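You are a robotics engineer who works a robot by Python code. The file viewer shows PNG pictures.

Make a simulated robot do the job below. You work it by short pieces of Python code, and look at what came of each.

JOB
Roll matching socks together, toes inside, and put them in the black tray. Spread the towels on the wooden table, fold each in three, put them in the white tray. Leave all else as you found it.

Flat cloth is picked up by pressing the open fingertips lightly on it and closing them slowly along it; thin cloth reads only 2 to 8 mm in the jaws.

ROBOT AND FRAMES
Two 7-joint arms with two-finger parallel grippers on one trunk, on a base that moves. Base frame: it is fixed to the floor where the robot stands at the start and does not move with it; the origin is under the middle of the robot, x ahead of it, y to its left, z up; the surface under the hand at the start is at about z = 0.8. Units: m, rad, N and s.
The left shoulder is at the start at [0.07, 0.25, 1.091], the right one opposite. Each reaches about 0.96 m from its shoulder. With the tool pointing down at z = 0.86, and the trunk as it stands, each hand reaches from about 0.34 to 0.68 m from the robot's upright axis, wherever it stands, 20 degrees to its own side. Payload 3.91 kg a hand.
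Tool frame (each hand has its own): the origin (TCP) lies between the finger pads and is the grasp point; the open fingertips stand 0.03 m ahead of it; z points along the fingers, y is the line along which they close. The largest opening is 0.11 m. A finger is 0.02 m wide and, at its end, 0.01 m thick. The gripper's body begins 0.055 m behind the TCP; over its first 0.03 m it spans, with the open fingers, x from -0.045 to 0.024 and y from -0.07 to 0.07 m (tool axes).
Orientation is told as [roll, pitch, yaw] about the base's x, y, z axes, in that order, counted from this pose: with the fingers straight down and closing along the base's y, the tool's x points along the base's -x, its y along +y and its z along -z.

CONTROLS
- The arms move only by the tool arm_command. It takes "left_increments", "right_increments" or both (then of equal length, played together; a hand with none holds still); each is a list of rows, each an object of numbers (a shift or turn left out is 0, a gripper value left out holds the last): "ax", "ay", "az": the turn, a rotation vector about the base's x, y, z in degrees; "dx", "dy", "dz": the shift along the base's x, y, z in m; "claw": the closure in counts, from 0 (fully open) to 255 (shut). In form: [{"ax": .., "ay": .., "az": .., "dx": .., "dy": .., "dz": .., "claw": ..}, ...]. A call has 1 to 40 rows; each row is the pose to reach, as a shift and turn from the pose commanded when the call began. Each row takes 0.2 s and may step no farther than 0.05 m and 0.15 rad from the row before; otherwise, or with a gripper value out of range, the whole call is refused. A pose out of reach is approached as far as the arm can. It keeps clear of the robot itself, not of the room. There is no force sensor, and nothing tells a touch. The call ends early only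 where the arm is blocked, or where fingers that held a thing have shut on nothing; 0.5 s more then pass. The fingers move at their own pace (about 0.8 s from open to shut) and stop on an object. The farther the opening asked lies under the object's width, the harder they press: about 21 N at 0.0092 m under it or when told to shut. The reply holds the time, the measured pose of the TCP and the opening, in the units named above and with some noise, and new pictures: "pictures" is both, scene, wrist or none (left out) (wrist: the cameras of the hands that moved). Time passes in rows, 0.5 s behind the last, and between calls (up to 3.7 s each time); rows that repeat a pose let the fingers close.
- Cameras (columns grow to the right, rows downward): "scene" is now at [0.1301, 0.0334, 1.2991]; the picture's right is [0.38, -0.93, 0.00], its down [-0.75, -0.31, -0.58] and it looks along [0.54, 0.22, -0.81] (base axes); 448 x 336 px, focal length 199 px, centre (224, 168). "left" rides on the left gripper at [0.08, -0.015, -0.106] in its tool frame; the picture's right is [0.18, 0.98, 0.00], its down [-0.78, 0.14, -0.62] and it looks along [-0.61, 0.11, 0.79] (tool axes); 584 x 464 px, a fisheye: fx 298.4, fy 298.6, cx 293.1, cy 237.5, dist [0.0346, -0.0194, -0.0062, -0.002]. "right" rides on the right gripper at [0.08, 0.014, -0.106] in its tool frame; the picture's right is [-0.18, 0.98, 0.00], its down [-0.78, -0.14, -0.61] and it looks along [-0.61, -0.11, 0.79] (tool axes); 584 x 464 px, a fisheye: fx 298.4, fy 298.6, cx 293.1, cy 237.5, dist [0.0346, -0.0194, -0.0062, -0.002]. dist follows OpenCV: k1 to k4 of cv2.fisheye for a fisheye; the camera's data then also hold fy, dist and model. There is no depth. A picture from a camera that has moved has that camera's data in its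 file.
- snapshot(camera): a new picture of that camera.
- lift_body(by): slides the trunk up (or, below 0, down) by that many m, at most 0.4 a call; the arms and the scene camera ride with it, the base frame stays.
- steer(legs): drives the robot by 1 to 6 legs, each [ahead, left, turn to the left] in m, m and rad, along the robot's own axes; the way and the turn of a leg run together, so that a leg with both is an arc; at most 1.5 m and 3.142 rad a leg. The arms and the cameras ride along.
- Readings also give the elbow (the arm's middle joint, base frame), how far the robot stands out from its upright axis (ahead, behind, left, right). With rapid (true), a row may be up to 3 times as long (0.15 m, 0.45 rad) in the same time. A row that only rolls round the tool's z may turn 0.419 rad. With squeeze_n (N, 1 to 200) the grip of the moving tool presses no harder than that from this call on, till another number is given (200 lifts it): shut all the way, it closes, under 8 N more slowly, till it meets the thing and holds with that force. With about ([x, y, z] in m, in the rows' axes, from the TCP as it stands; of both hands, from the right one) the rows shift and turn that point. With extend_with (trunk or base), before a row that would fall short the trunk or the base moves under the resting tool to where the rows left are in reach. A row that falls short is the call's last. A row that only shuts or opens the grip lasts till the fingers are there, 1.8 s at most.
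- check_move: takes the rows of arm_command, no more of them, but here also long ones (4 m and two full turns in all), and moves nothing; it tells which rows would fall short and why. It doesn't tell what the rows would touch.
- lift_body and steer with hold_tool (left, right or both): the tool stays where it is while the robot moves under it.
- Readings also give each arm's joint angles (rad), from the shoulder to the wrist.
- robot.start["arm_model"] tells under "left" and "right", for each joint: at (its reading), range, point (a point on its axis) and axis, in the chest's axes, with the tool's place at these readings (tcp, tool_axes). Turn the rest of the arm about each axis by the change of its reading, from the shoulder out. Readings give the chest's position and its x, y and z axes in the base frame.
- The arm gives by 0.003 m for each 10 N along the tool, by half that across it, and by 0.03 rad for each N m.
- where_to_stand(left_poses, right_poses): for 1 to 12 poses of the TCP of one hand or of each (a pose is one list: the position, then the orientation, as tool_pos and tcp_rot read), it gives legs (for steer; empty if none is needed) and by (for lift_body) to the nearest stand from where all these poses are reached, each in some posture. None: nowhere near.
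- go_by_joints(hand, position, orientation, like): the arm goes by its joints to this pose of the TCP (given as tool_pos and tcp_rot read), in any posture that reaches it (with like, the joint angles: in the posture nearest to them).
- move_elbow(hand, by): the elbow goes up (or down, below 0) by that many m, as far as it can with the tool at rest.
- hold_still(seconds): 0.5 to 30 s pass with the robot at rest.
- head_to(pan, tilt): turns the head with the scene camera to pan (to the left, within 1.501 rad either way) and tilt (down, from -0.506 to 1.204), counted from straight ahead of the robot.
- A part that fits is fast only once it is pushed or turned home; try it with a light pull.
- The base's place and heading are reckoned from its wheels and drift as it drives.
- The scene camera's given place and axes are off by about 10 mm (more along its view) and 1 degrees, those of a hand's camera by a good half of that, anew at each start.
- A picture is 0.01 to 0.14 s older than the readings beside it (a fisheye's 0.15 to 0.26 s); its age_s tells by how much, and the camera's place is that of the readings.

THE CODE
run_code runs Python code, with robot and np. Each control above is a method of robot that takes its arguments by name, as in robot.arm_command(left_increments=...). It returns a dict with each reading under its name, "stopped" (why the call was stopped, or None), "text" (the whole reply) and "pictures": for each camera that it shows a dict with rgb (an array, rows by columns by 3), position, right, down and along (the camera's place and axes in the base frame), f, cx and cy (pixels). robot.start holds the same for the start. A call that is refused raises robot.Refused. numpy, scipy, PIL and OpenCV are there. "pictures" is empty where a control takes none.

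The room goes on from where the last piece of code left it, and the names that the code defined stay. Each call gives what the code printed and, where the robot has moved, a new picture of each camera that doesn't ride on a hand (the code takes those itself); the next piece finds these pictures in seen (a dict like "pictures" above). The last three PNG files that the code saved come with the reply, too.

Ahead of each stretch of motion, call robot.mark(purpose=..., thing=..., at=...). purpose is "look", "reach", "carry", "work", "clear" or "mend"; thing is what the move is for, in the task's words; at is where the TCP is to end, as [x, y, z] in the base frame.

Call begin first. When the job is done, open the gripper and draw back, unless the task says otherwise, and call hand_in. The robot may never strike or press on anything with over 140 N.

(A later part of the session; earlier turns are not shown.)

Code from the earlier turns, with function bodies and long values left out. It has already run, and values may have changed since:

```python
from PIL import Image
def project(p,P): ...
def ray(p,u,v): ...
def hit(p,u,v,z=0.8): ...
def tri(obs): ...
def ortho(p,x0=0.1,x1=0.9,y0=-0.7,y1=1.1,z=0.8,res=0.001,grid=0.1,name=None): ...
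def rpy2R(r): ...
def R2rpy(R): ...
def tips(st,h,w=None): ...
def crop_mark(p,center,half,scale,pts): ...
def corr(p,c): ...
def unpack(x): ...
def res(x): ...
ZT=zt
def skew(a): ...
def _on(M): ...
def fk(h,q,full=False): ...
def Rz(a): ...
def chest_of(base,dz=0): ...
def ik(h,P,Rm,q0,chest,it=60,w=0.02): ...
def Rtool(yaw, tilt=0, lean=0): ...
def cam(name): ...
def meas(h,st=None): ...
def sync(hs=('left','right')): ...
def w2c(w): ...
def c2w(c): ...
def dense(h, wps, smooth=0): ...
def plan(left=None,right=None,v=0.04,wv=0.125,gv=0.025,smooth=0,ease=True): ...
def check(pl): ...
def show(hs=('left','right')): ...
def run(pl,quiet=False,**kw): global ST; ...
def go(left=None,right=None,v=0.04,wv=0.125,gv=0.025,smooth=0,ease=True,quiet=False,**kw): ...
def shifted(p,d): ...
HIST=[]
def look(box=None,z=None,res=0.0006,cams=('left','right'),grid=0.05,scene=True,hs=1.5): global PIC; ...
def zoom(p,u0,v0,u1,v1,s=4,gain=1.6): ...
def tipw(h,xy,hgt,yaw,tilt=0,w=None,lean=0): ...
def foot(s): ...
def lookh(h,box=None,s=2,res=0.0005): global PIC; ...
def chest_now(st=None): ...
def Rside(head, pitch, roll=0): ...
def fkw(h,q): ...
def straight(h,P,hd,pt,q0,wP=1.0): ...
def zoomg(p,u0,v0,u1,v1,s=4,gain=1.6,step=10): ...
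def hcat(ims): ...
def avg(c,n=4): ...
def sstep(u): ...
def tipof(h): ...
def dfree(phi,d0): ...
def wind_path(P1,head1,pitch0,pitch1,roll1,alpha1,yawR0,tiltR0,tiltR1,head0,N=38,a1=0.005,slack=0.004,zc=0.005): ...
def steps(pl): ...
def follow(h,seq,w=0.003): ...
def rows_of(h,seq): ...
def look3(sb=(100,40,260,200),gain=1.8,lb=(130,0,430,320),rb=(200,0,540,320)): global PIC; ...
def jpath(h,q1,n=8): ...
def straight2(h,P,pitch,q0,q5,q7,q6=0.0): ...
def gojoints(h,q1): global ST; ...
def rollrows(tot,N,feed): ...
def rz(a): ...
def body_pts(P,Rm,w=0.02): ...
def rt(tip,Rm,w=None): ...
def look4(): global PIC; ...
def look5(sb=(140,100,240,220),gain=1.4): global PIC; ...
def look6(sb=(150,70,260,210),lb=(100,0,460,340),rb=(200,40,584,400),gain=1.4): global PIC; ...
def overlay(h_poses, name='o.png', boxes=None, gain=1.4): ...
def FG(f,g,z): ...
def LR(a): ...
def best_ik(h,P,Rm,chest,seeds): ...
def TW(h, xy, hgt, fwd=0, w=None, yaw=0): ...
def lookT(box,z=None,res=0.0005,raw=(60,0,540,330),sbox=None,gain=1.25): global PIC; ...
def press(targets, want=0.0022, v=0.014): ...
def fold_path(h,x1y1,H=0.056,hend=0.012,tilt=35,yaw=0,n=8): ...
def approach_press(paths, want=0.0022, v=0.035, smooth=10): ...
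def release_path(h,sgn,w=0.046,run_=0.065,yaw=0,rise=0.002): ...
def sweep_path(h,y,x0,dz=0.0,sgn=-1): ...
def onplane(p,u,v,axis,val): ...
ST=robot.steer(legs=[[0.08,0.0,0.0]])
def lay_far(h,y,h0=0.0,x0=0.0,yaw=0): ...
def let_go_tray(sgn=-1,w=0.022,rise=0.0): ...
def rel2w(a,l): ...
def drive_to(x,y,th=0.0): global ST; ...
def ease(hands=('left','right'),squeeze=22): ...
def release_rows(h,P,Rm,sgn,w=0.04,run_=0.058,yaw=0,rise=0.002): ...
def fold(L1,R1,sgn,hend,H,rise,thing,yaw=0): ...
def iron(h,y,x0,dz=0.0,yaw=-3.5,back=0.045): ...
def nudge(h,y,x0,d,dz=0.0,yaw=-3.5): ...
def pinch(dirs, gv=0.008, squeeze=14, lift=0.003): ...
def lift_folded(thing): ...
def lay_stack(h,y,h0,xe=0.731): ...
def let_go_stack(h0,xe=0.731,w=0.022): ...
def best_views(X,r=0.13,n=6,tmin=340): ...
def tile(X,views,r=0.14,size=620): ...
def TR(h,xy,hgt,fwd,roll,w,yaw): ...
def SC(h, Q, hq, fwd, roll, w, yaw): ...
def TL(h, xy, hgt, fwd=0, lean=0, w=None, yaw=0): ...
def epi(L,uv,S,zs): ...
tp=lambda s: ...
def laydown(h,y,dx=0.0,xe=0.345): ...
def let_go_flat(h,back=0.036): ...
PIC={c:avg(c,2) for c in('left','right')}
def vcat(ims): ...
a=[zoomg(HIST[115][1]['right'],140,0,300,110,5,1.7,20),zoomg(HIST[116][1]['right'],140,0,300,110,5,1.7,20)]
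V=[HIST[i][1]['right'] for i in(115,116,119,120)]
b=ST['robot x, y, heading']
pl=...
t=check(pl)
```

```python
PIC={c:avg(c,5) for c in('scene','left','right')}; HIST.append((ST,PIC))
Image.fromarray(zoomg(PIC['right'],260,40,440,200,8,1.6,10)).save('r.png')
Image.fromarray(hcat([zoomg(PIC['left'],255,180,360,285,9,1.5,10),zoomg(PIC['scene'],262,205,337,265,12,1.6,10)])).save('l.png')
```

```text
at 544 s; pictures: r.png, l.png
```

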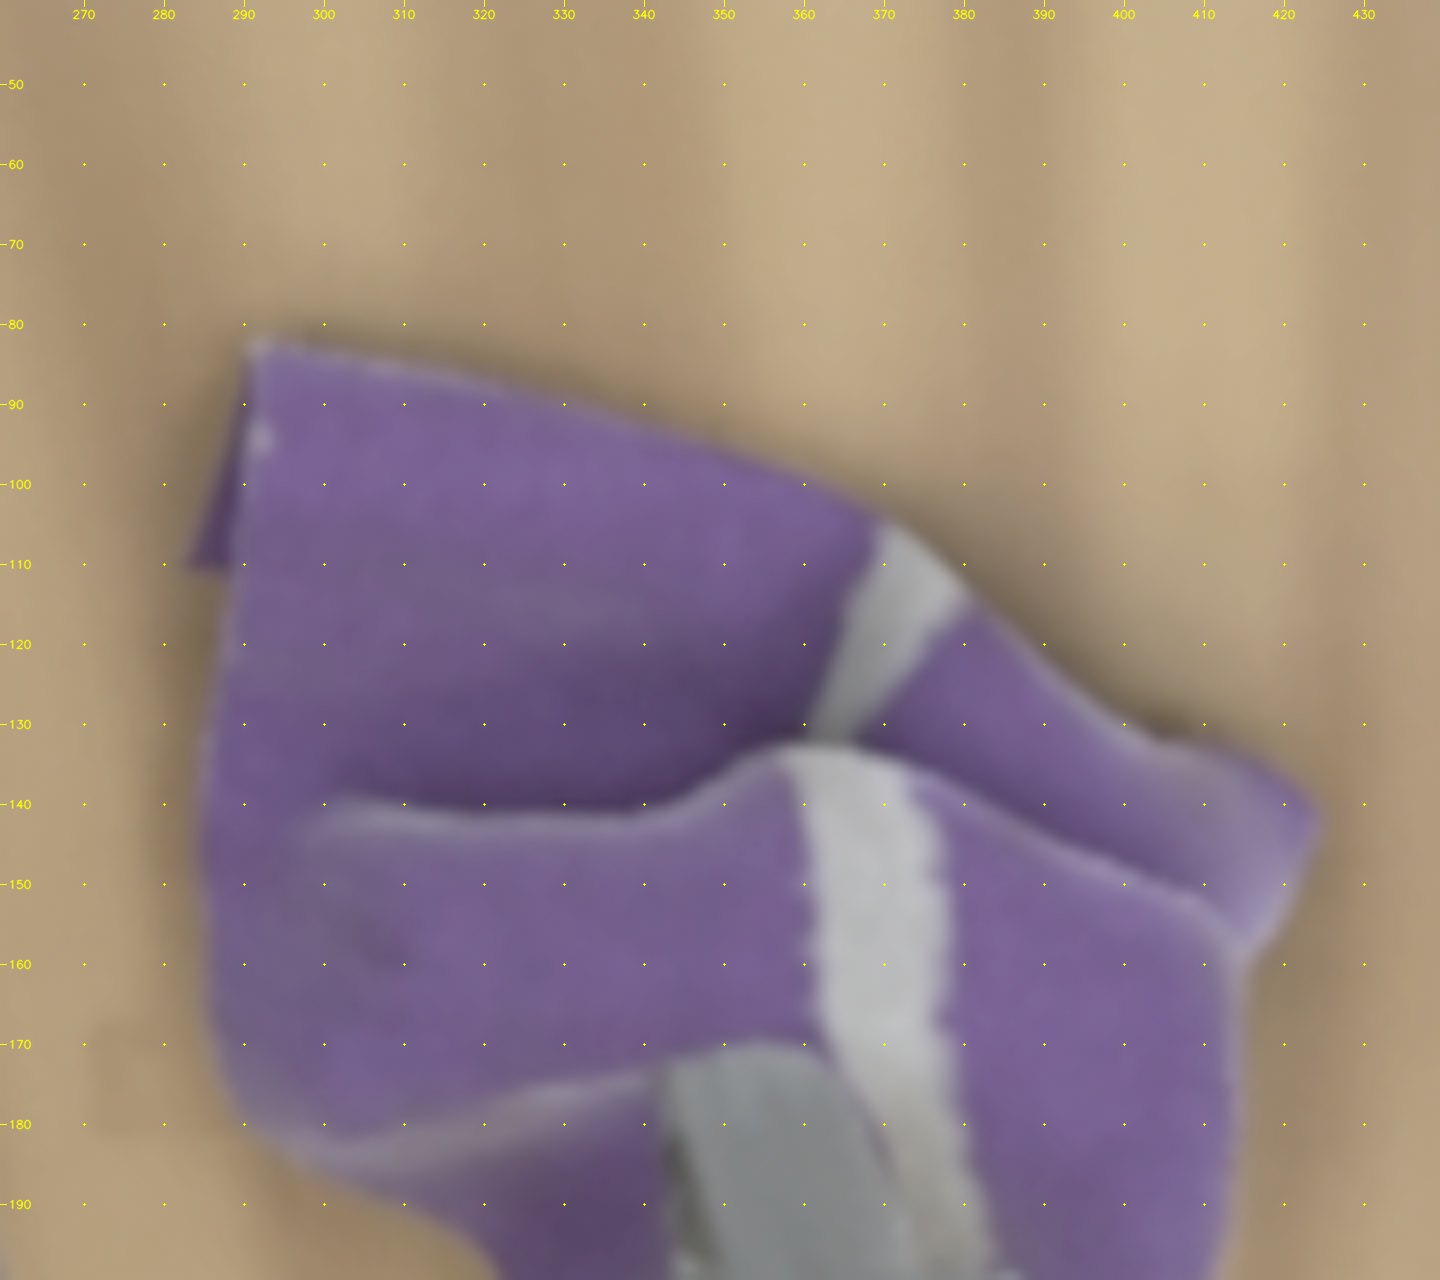

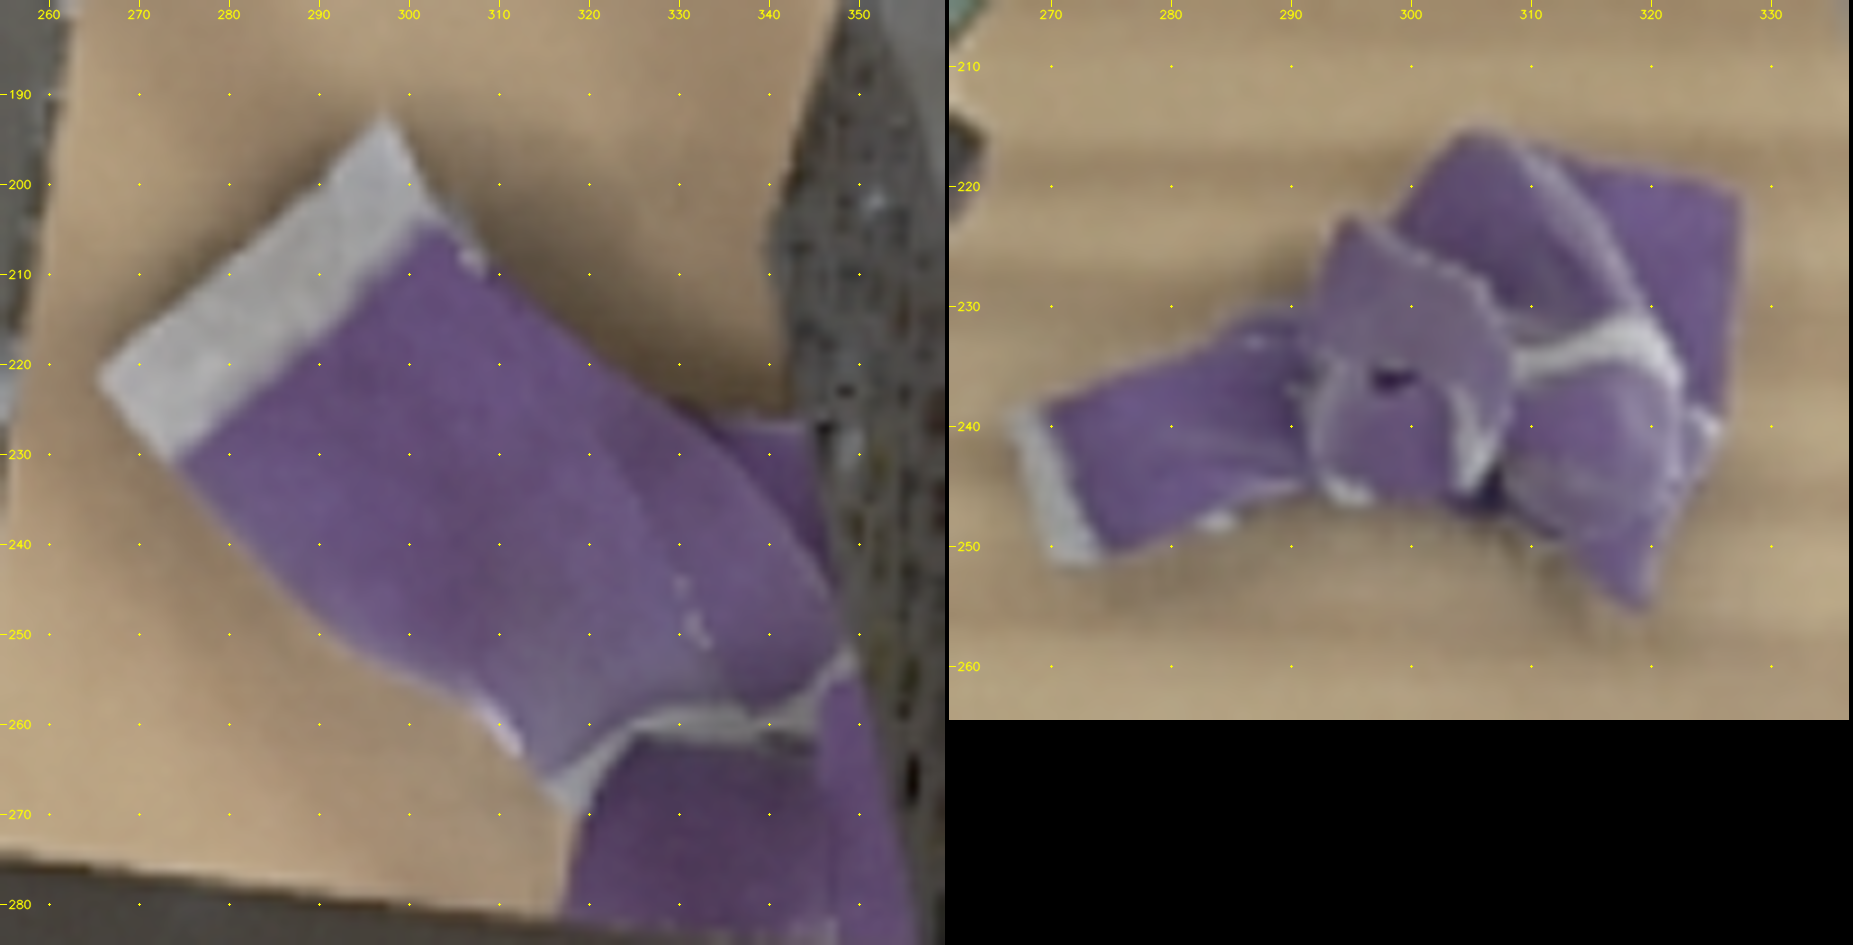

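```python
p117=HIST[117][1]['right']; p120=HIST[120][1]['right']
Image.fromarray(hcat([zoomg(p117,400,0,480,55,12,2.0,10),zoomg(p120,430,0,510,55,12,2.2,10)])).save('r.png')
for uv in((448,10),(452,18),(466,19)):
    for z in(0.804,0.81,0.816):
        X=hit(p120,*uv,z); print(uv,X.round(3),project(p117,X).round(1))
print('A',project(p117,np.array([0.381,-0.422,0.805])))
L=PIC['left']
for n,uv,z in(('A',(297,192.5),0.804),('Ain',(304,204),0.812),('fold',(265.5,221.5),0.804)): print(n,hit(L,*uv,z).round(4))
```

```text
(448, 10) [ 0.384 -0.44   0.804] [417.8  16.3]
(448, 10) [ 0.387 -0.44   0.81 ] [422.3  16.6]
(448, 10) [ 0.391 -0.44   0.816] [427.   16.9]
(452, 18) [ 0.382 -0.437  0.804] [419.6  21. ]
(452, 18) [ 0.386 -0.436  0.81 ] [424.   21.2]
(452, 18) [ 0.389 -0.436  0.816] [428.7  21.4]
(466, 19) [ 0.375 -0.436  0.804] [424.8  20.9]
(466, 19) [ 0.379 -0.436  0.81 ] [429.   21.2]
(466, 19) [ 0.383 -0.436  0.816] [433.4  21.4]
A [424.096  39.105]
A [ 0.395 -0.426  0.804]
Ain [ 0.395 -0.436  0.812]
fold [ 0.353 -0.436  0.804]
at 544 s; pictures: r.png
```

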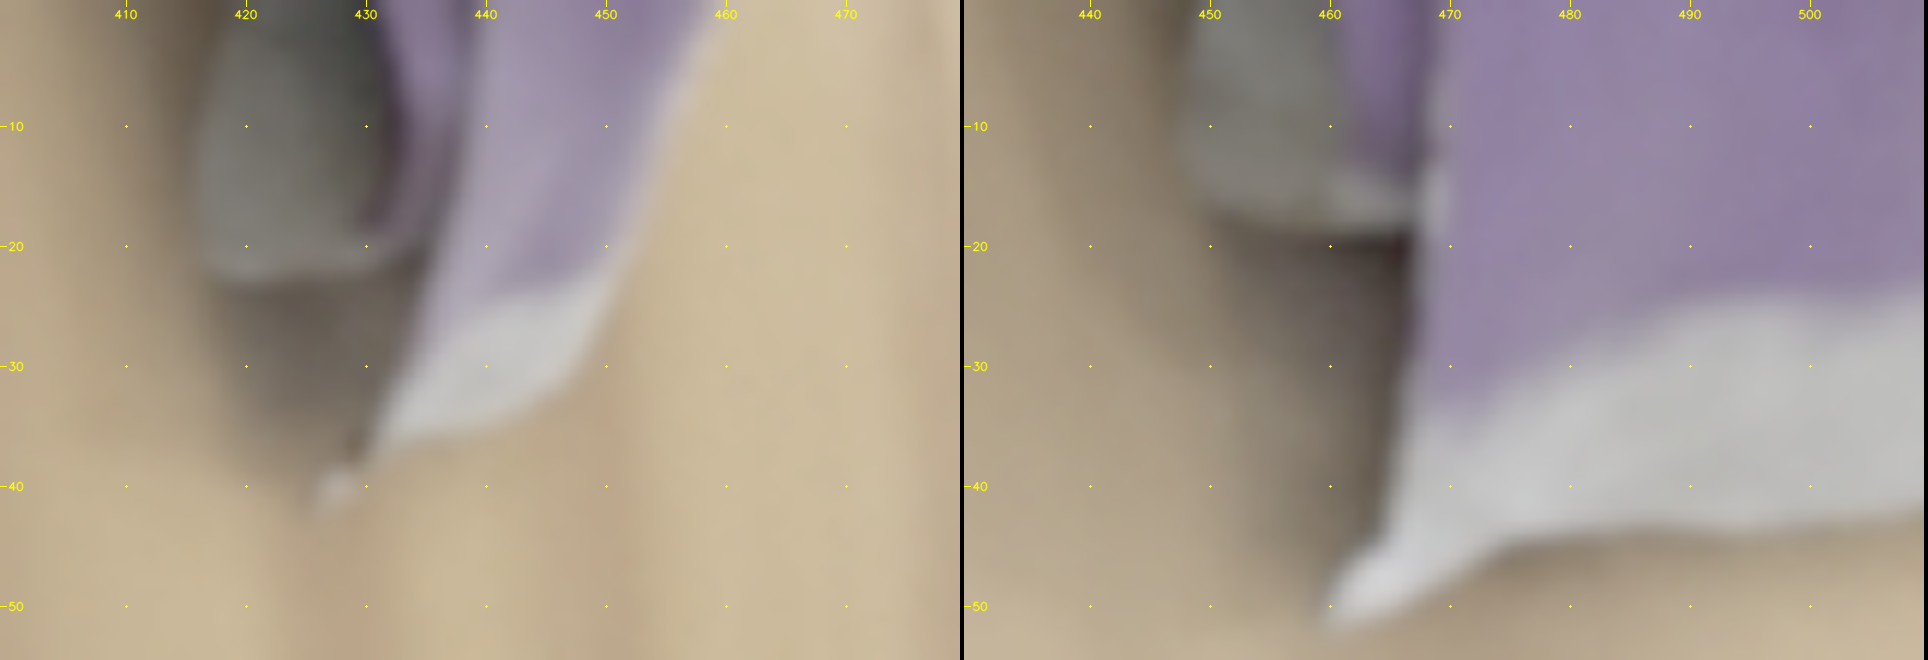

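```python
yaw=-80; fwv=np.array([np.cos(np.radians(yaw)),np.sin(np.radians(yaw))]); lfv=np.array([-fwv[1],fwv[0]])
G=np.array([0.384,-0.4295])
pl=plan(left=[TW('left',(0.395,-0.41),0.075,8,0.044,-64),TW('left',G+fwv*0.019,0.036,5,0.046,yaw)],v=0.03,smooth=8); t=check(pl); print(t[:300])
if 'every row is in reach' in t:
    robot.mark(purpose='reach',thing='purple towel',at=[0.387,-0.446,0.834])
    run(pl)
    PIC={c:avg(c,4) for c in('scene','left','right')}; HIST.append((ST,PIC))
    Image.fromarray(zoomg(PIC['left'],210,90,450,290,7,1.5,20)).save('l.png')
```

```text
every row is in reach
left [ 0.387 -0.445  0.866] err [-0.  0.  0.] rot err 0.005 w 0.0456 q [ 1.24 -0.09 -1.91  1.67  1.16 -1.23 -1.09]
at 546 s; pictures: scene, l.png
```

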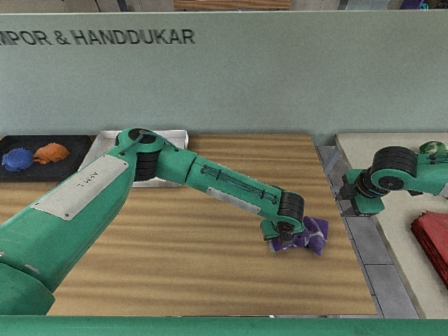

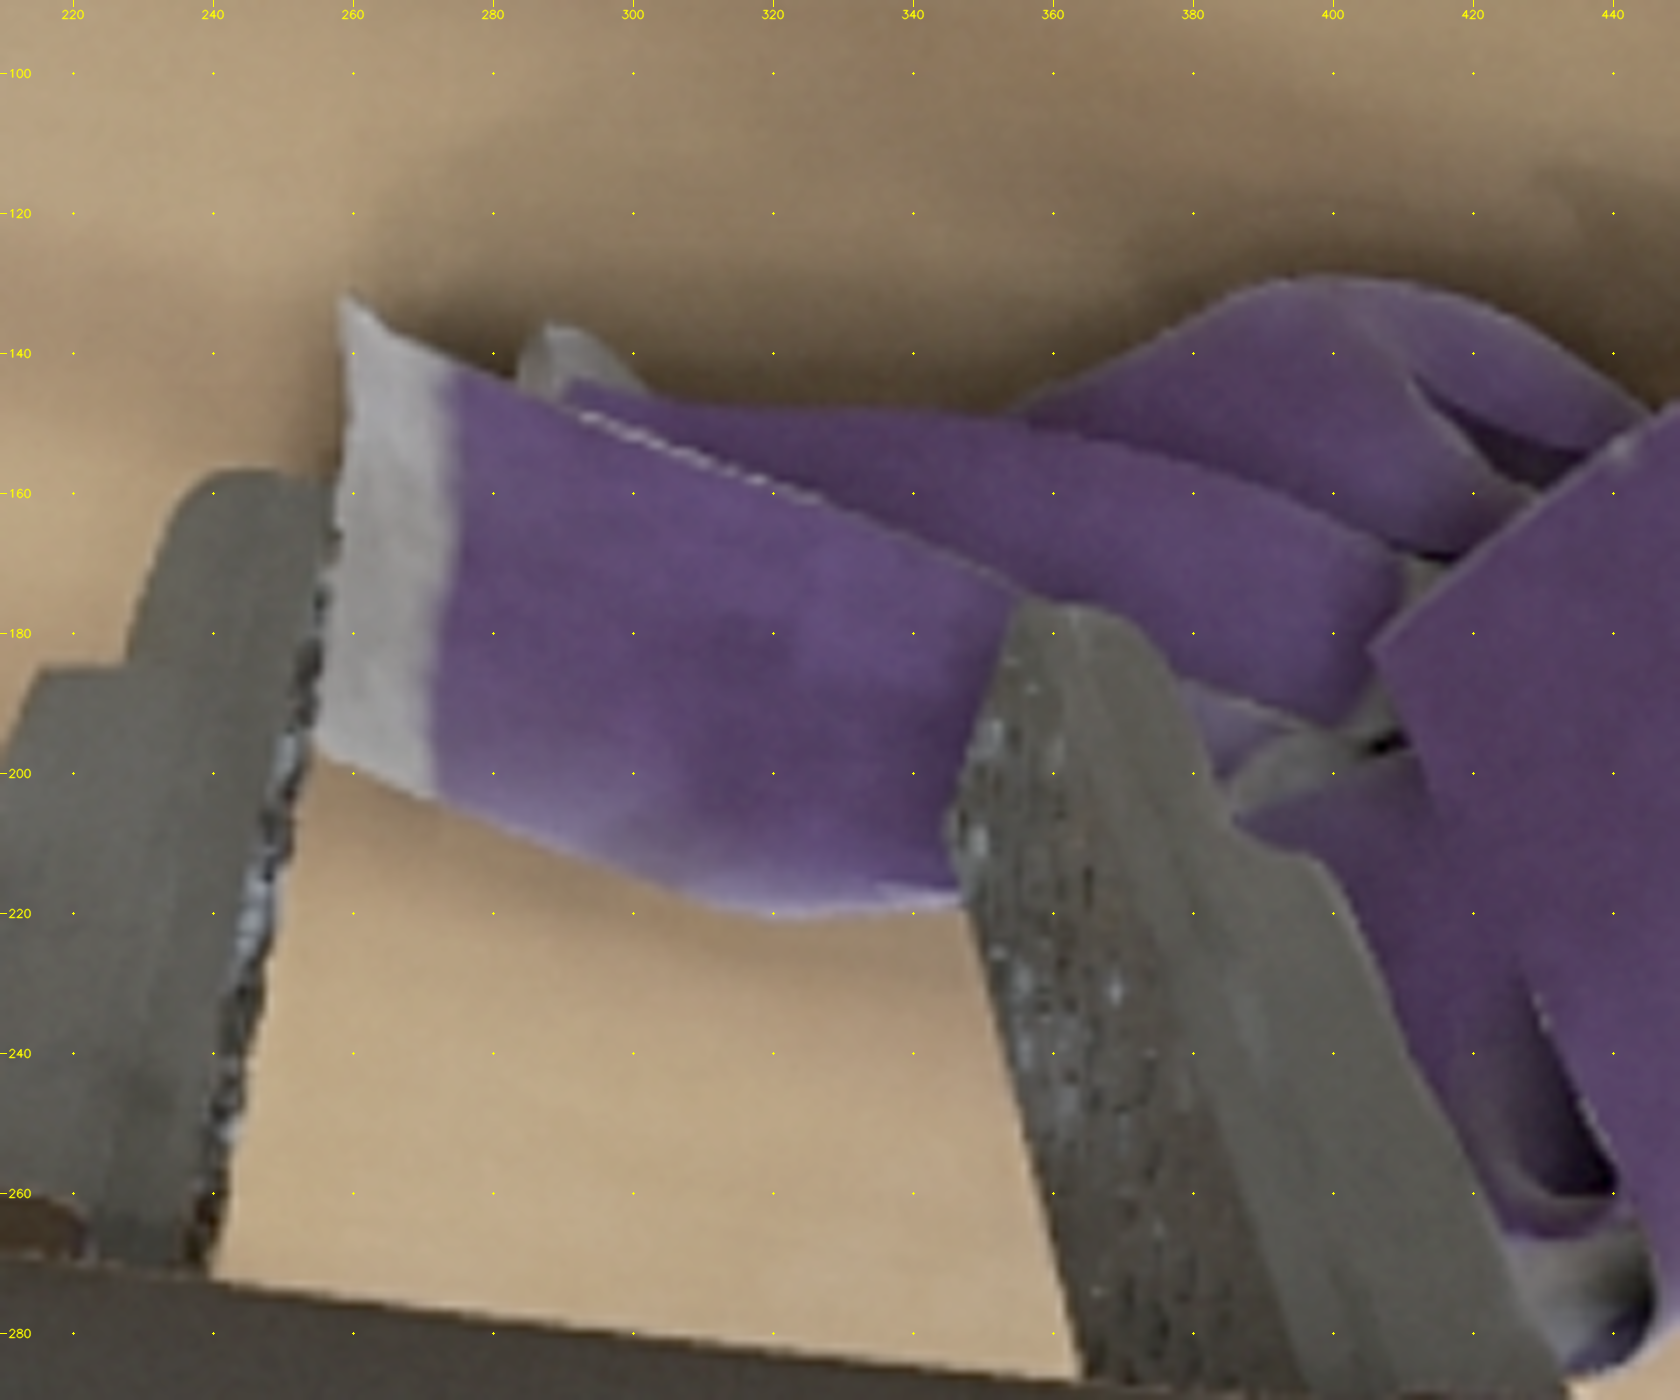

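```python
La=HIST[-2][1]['left']; Lb=PIC['left']
def sl(X): d=X[:2]-G; return 's %.4f lat %.4f h %.4f'%(d@fwv,d@lfv,X[2]-0.8005)
for n,o in(('A',[(La,297,192.5),(Lb,258.5,131)]),('Ain',[(La,304,204),(Lb,275,142.5)]),('foldin',[(La,274,231),(Lb,271.5,203.5)]),('2nd',[(La,307,207),(Lb,287,138)])):
    X,e=tri(o); print(n,X.round(4),np.round(e,4),sl(X))
for uv in((293,149),(318,158),(350,173)):
    for z in(0.812,0.818,0.824,0.83,0.836):
        X=hit(Lb,*uv,z); print(uv,sl(X),project(La,X).round(1))
P,Rm=meas('left')
print([project(Lb,P+Rm@np.array([x,sy*0.0228,0.03])).round(1).tolist() for sy in(-1,1) for x in(-0.01,0.01)])
```

```text
A [ 0.397 -0.421  0.811] [0.001 0.001] s -0.0062 lat 0.0138 h 0.0108
Ain [ 0.396 -0.43   0.82 ] [0. 0.] s 0.0025 lat 0.0121 h 0.0199
foldin [ 0.358 -0.44   0.818] [0.001 0.001] s 0.0063 lat -0.0272 h 0.0170
2nd [ 0.398 -0.436  0.817] [0.002 0.002] s 0.0089 lat 0.0127 h 0.0167
(293, 149) s 0.0134 lat 0.0069 h 0.0115 [304.7 208.9]
(293, 149) s 0.0125 lat 0.0092 h 0.0175 [307.6 210.4]
(293, 149) s 0.0115 lat 0.0115 h 0.0235 [310.5 211.9]
(293, 149) s 0.0105 lat 0.0138 h 0.0295 [313.6 213.4]
(293, 149) s 0.0096 lat 0.0161 h 0.0355 [316.8 215.1]
(318, 158) s 0.0282 lat 0.0035 h 0.0115 [311.1 219.6]
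(318, 158) s 0.0267 lat 0.0060 h 0.0175 [313.7 220.8]
(318, 158) s 0.0252 lat 0.0084 h 0.0235 [316.4 222. ]
(318, 158) s 0.0236 lat 0.0109 h 0.0295 [319.3 223.3]
(318, 158) s 0.0221 lat 0.0133 h 0.0355 [322.3 224.7]
(350, 173) s 0.0492 lat -0.0029 h 0.0115 [318.1 234.4]
(350, 173) s 0.0468 lat -0.0002 h 0.0175 [320.4 235.3]
(350, 173) s 0.0444 lat 0.0025 h 0.0235 [322.9 236.2]
(350, 173) s 0.0421 lat 0.0052 h 0.0295 [325.5 237.1]
(350, 173) s 0.0397 lat 0.0079 h 0.0355 [328.2 238.1]
[[256.6, 193.6], [261.2, 157.0], [344.5, 206.2], [355.0, 172.0]]
at 546 s; pictures: none, as the robot has not moved
```

```python
G2=G-lfv*0.001
def PK(s,hgt,w): return TW('left',G2+fwv*s,hgt,9,w,yaw)
seq=[PK(0.014,0.024,0.042),PK(0.012,0.012,0.04),PK(0.012,0.005,0.04),PK(0.012,0.0025,0.04)]
seq+=[PK(*a) for a in((0.015,0.003,0.033),(0.018,0.0037,0.026),(0.0205,0.0045,0.019),(0.023,0.0053,0.012),(0.0245,0.006,0.005),(0.025,0.0065,0.0),(0.025,0.008,0.0),(0.024,0.014,0.0),(0.023,0.022,0.0))]
run({'left':seq},squeeze_n=8)
PIC={c:avg(c,3) for c in('scene','left','right')}; HIST.append((ST,PIC))
Image.fromarray(zoomg(PIC['left'],210,90,450,290,7,1.7,20)).save('l2.png')
```

```text
left [ 0.386 -0.447  0.852] err [-0.001  0.001 -0.   ] rot err 0.005 w 0.0034 q [ 1.21 -0.06 -1.93  1.68  1.09 -1.16 -1.08]
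at 550 s; pictures: scene, l2.png
```

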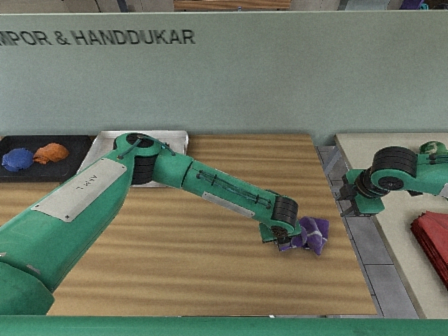

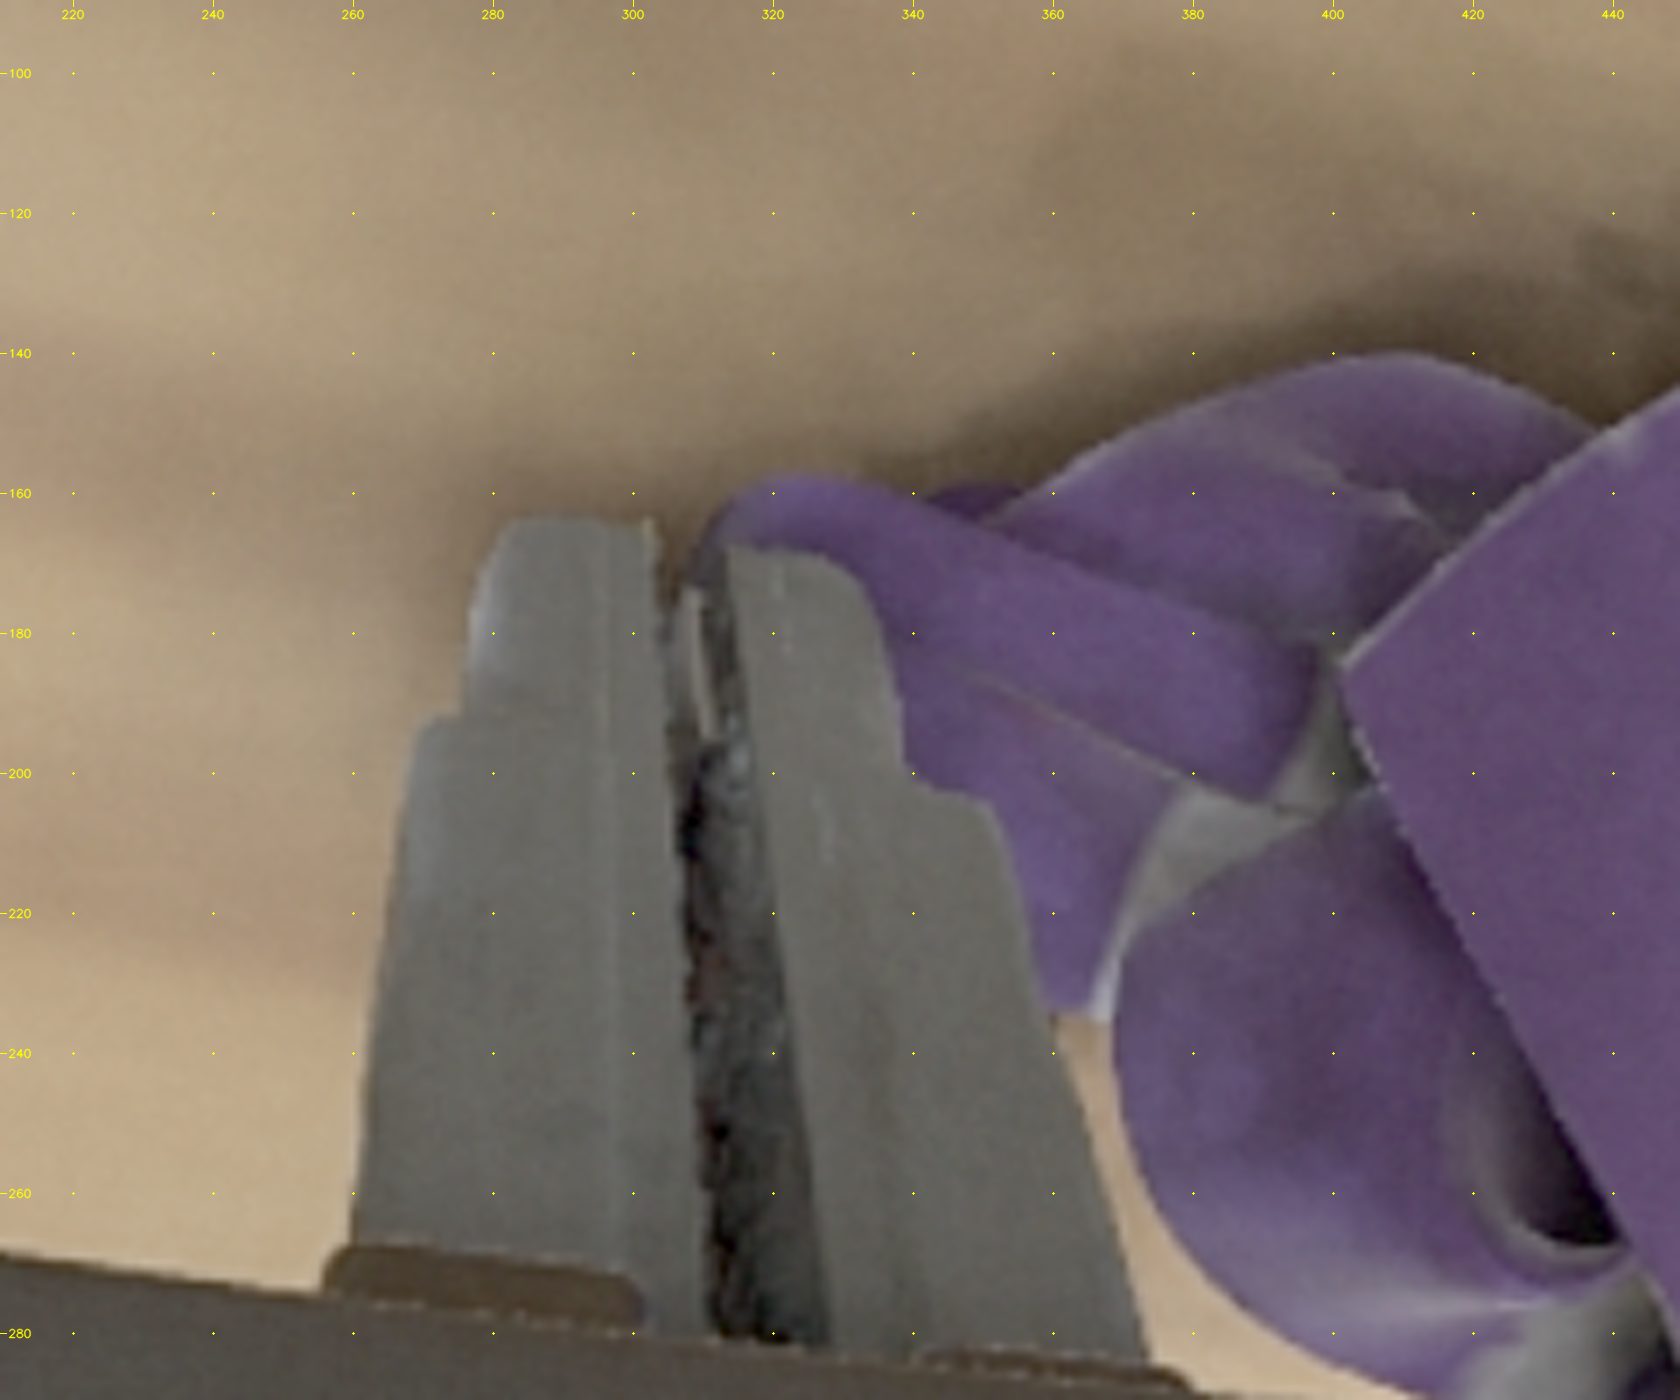

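```python
Wl=[TW('left',(0.40,-0.43),0.10,12,0.0,-68),TW('left',(0.46,-0.34),0.25,18,0.0,-36),TW('left',(0.54,-0.25),0.42,22,0.0,0)]
Wr=[TL('right',(0.46,-0.615),0.17,5,10,0.04),TL('right',(0.50,-0.57),0.22,8,26,0.04),TL('right',(0.53,-0.48),0.27,10,42,0.04)]
pl=plan(left=Wl,right=Wr,v=0.03,smooth=10); t=check(pl); print(t[:400],len(pl['left']))
if 'every row is in reach' in t:
    robot.mark(purpose='work',thing='purple towel',at=[0.53,-0.25,1.248])
    run(pl)
```

```text
every row is in reach 17
left [ 0.529 -0.249  1.249] err [0.    0.001 0.001] rot err 0.003 w 0.0034 q [ 1.74  0.42 -1.37  2.02  1.43 -1.75  0.  ]
right [ 0.526 -0.499  1.091] err [-0.     0.001  0.   ] rot err 0.004 w 0.0405 q [ 1.69  1.21 -1.88  2.09  1.99 -0.75 -0.99]
at 554 s; pictures: scene
```

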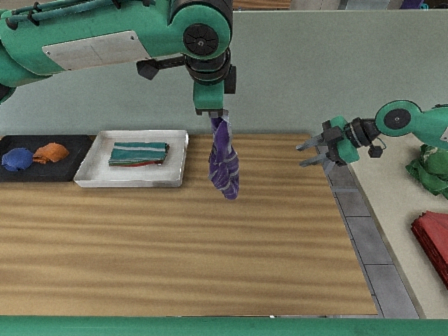

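```python
PIC={c:avg(c,4) for c in('scene','left','right')}; HIST.append((ST,PIC))
Image.fromarray(hcat([zoomg(PIC['scene'],175,90,265,210,9,1.6,10),zoomg(PIC['left'],140,10,360,260,5,1.5,20)])).save('l.png')
Image.fromarray(zoomg(PIC['right'],200,0,440,320,4,1.5,20)).save('r.png')
```

```text
at 558 s; pictures: l.png, r.png
```

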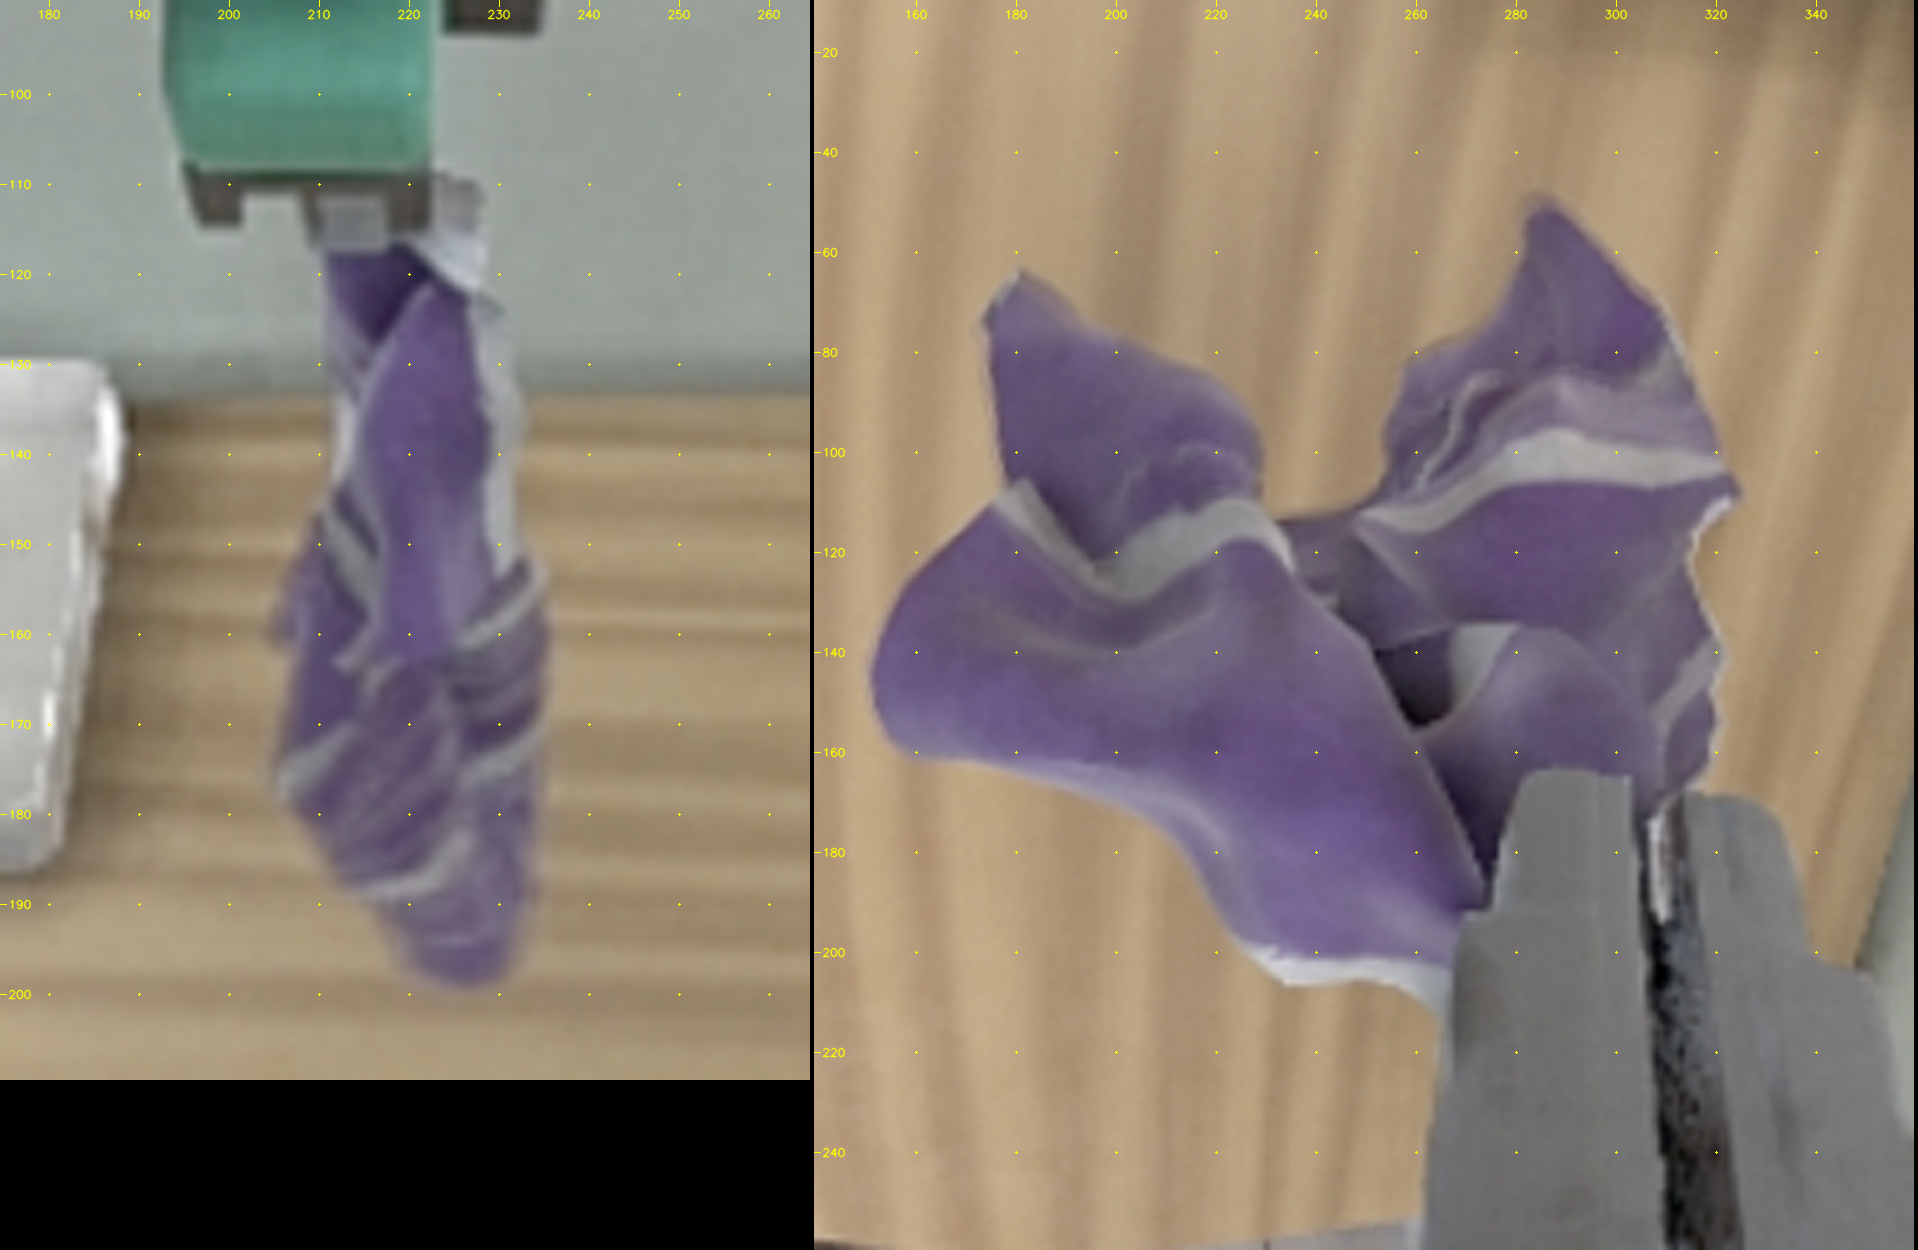

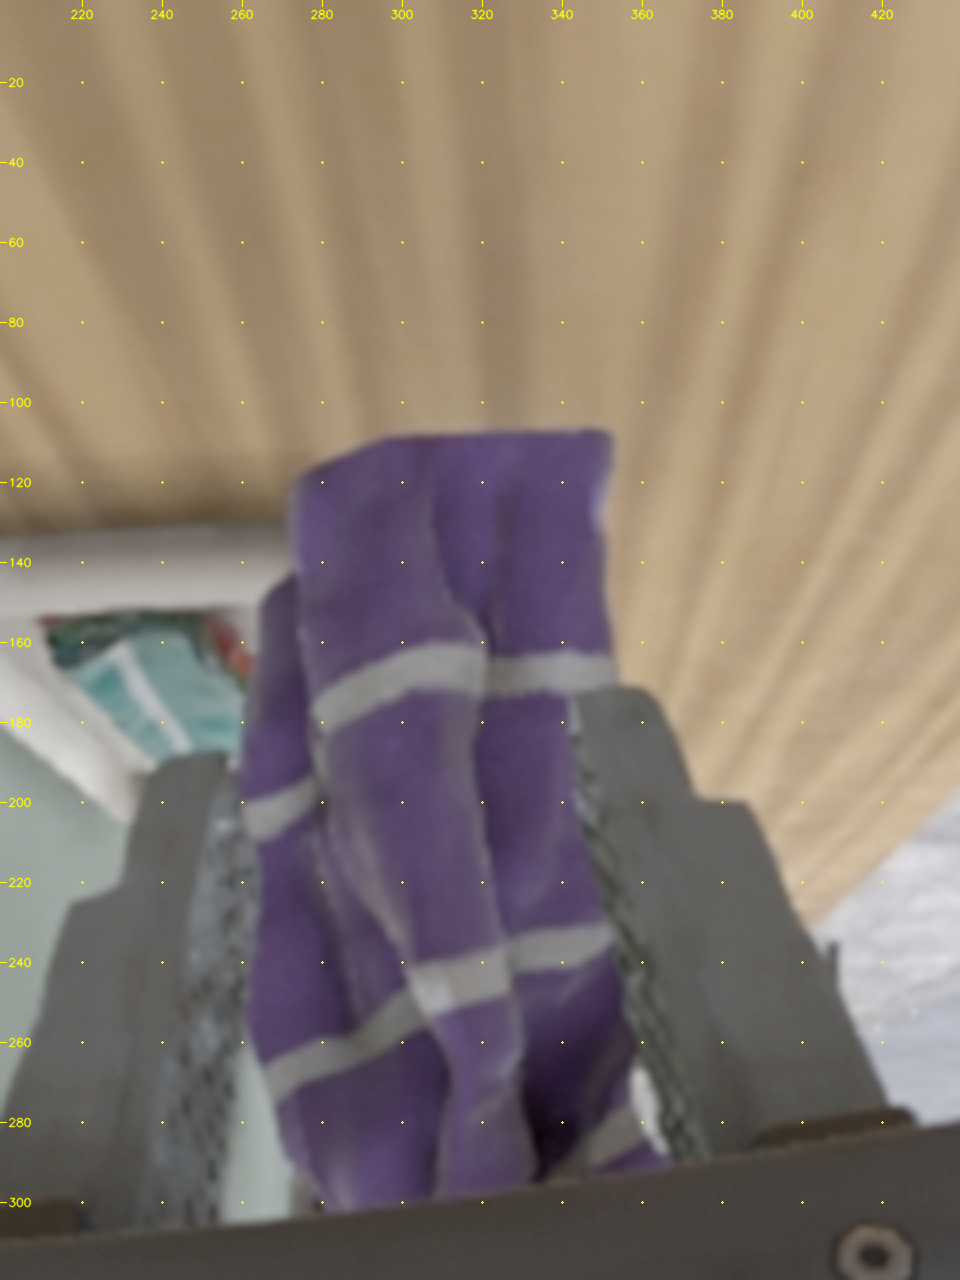

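```python
PIC={c:avg(c,6 if c=='scene' else 3) for c in('scene','left','right')}; HIST.append((ST,PIC))
Image.fromarray(hcat([zoomg(PIC['scene'],195,100,250,205,11,1.7,10),zoomg(PIC['left'],140,30,360,260,5,1.5,20)])).save('l.png')
Image.fromarray(hcat([zoomg(PIC['right'],240,90,400,310,5,1.7,20),zoomg(PIC['right'],0,0,584,464,2,1.3,40)])).save('r.png')
```

```text
at 558 s; pictures: l.png, r.png
```

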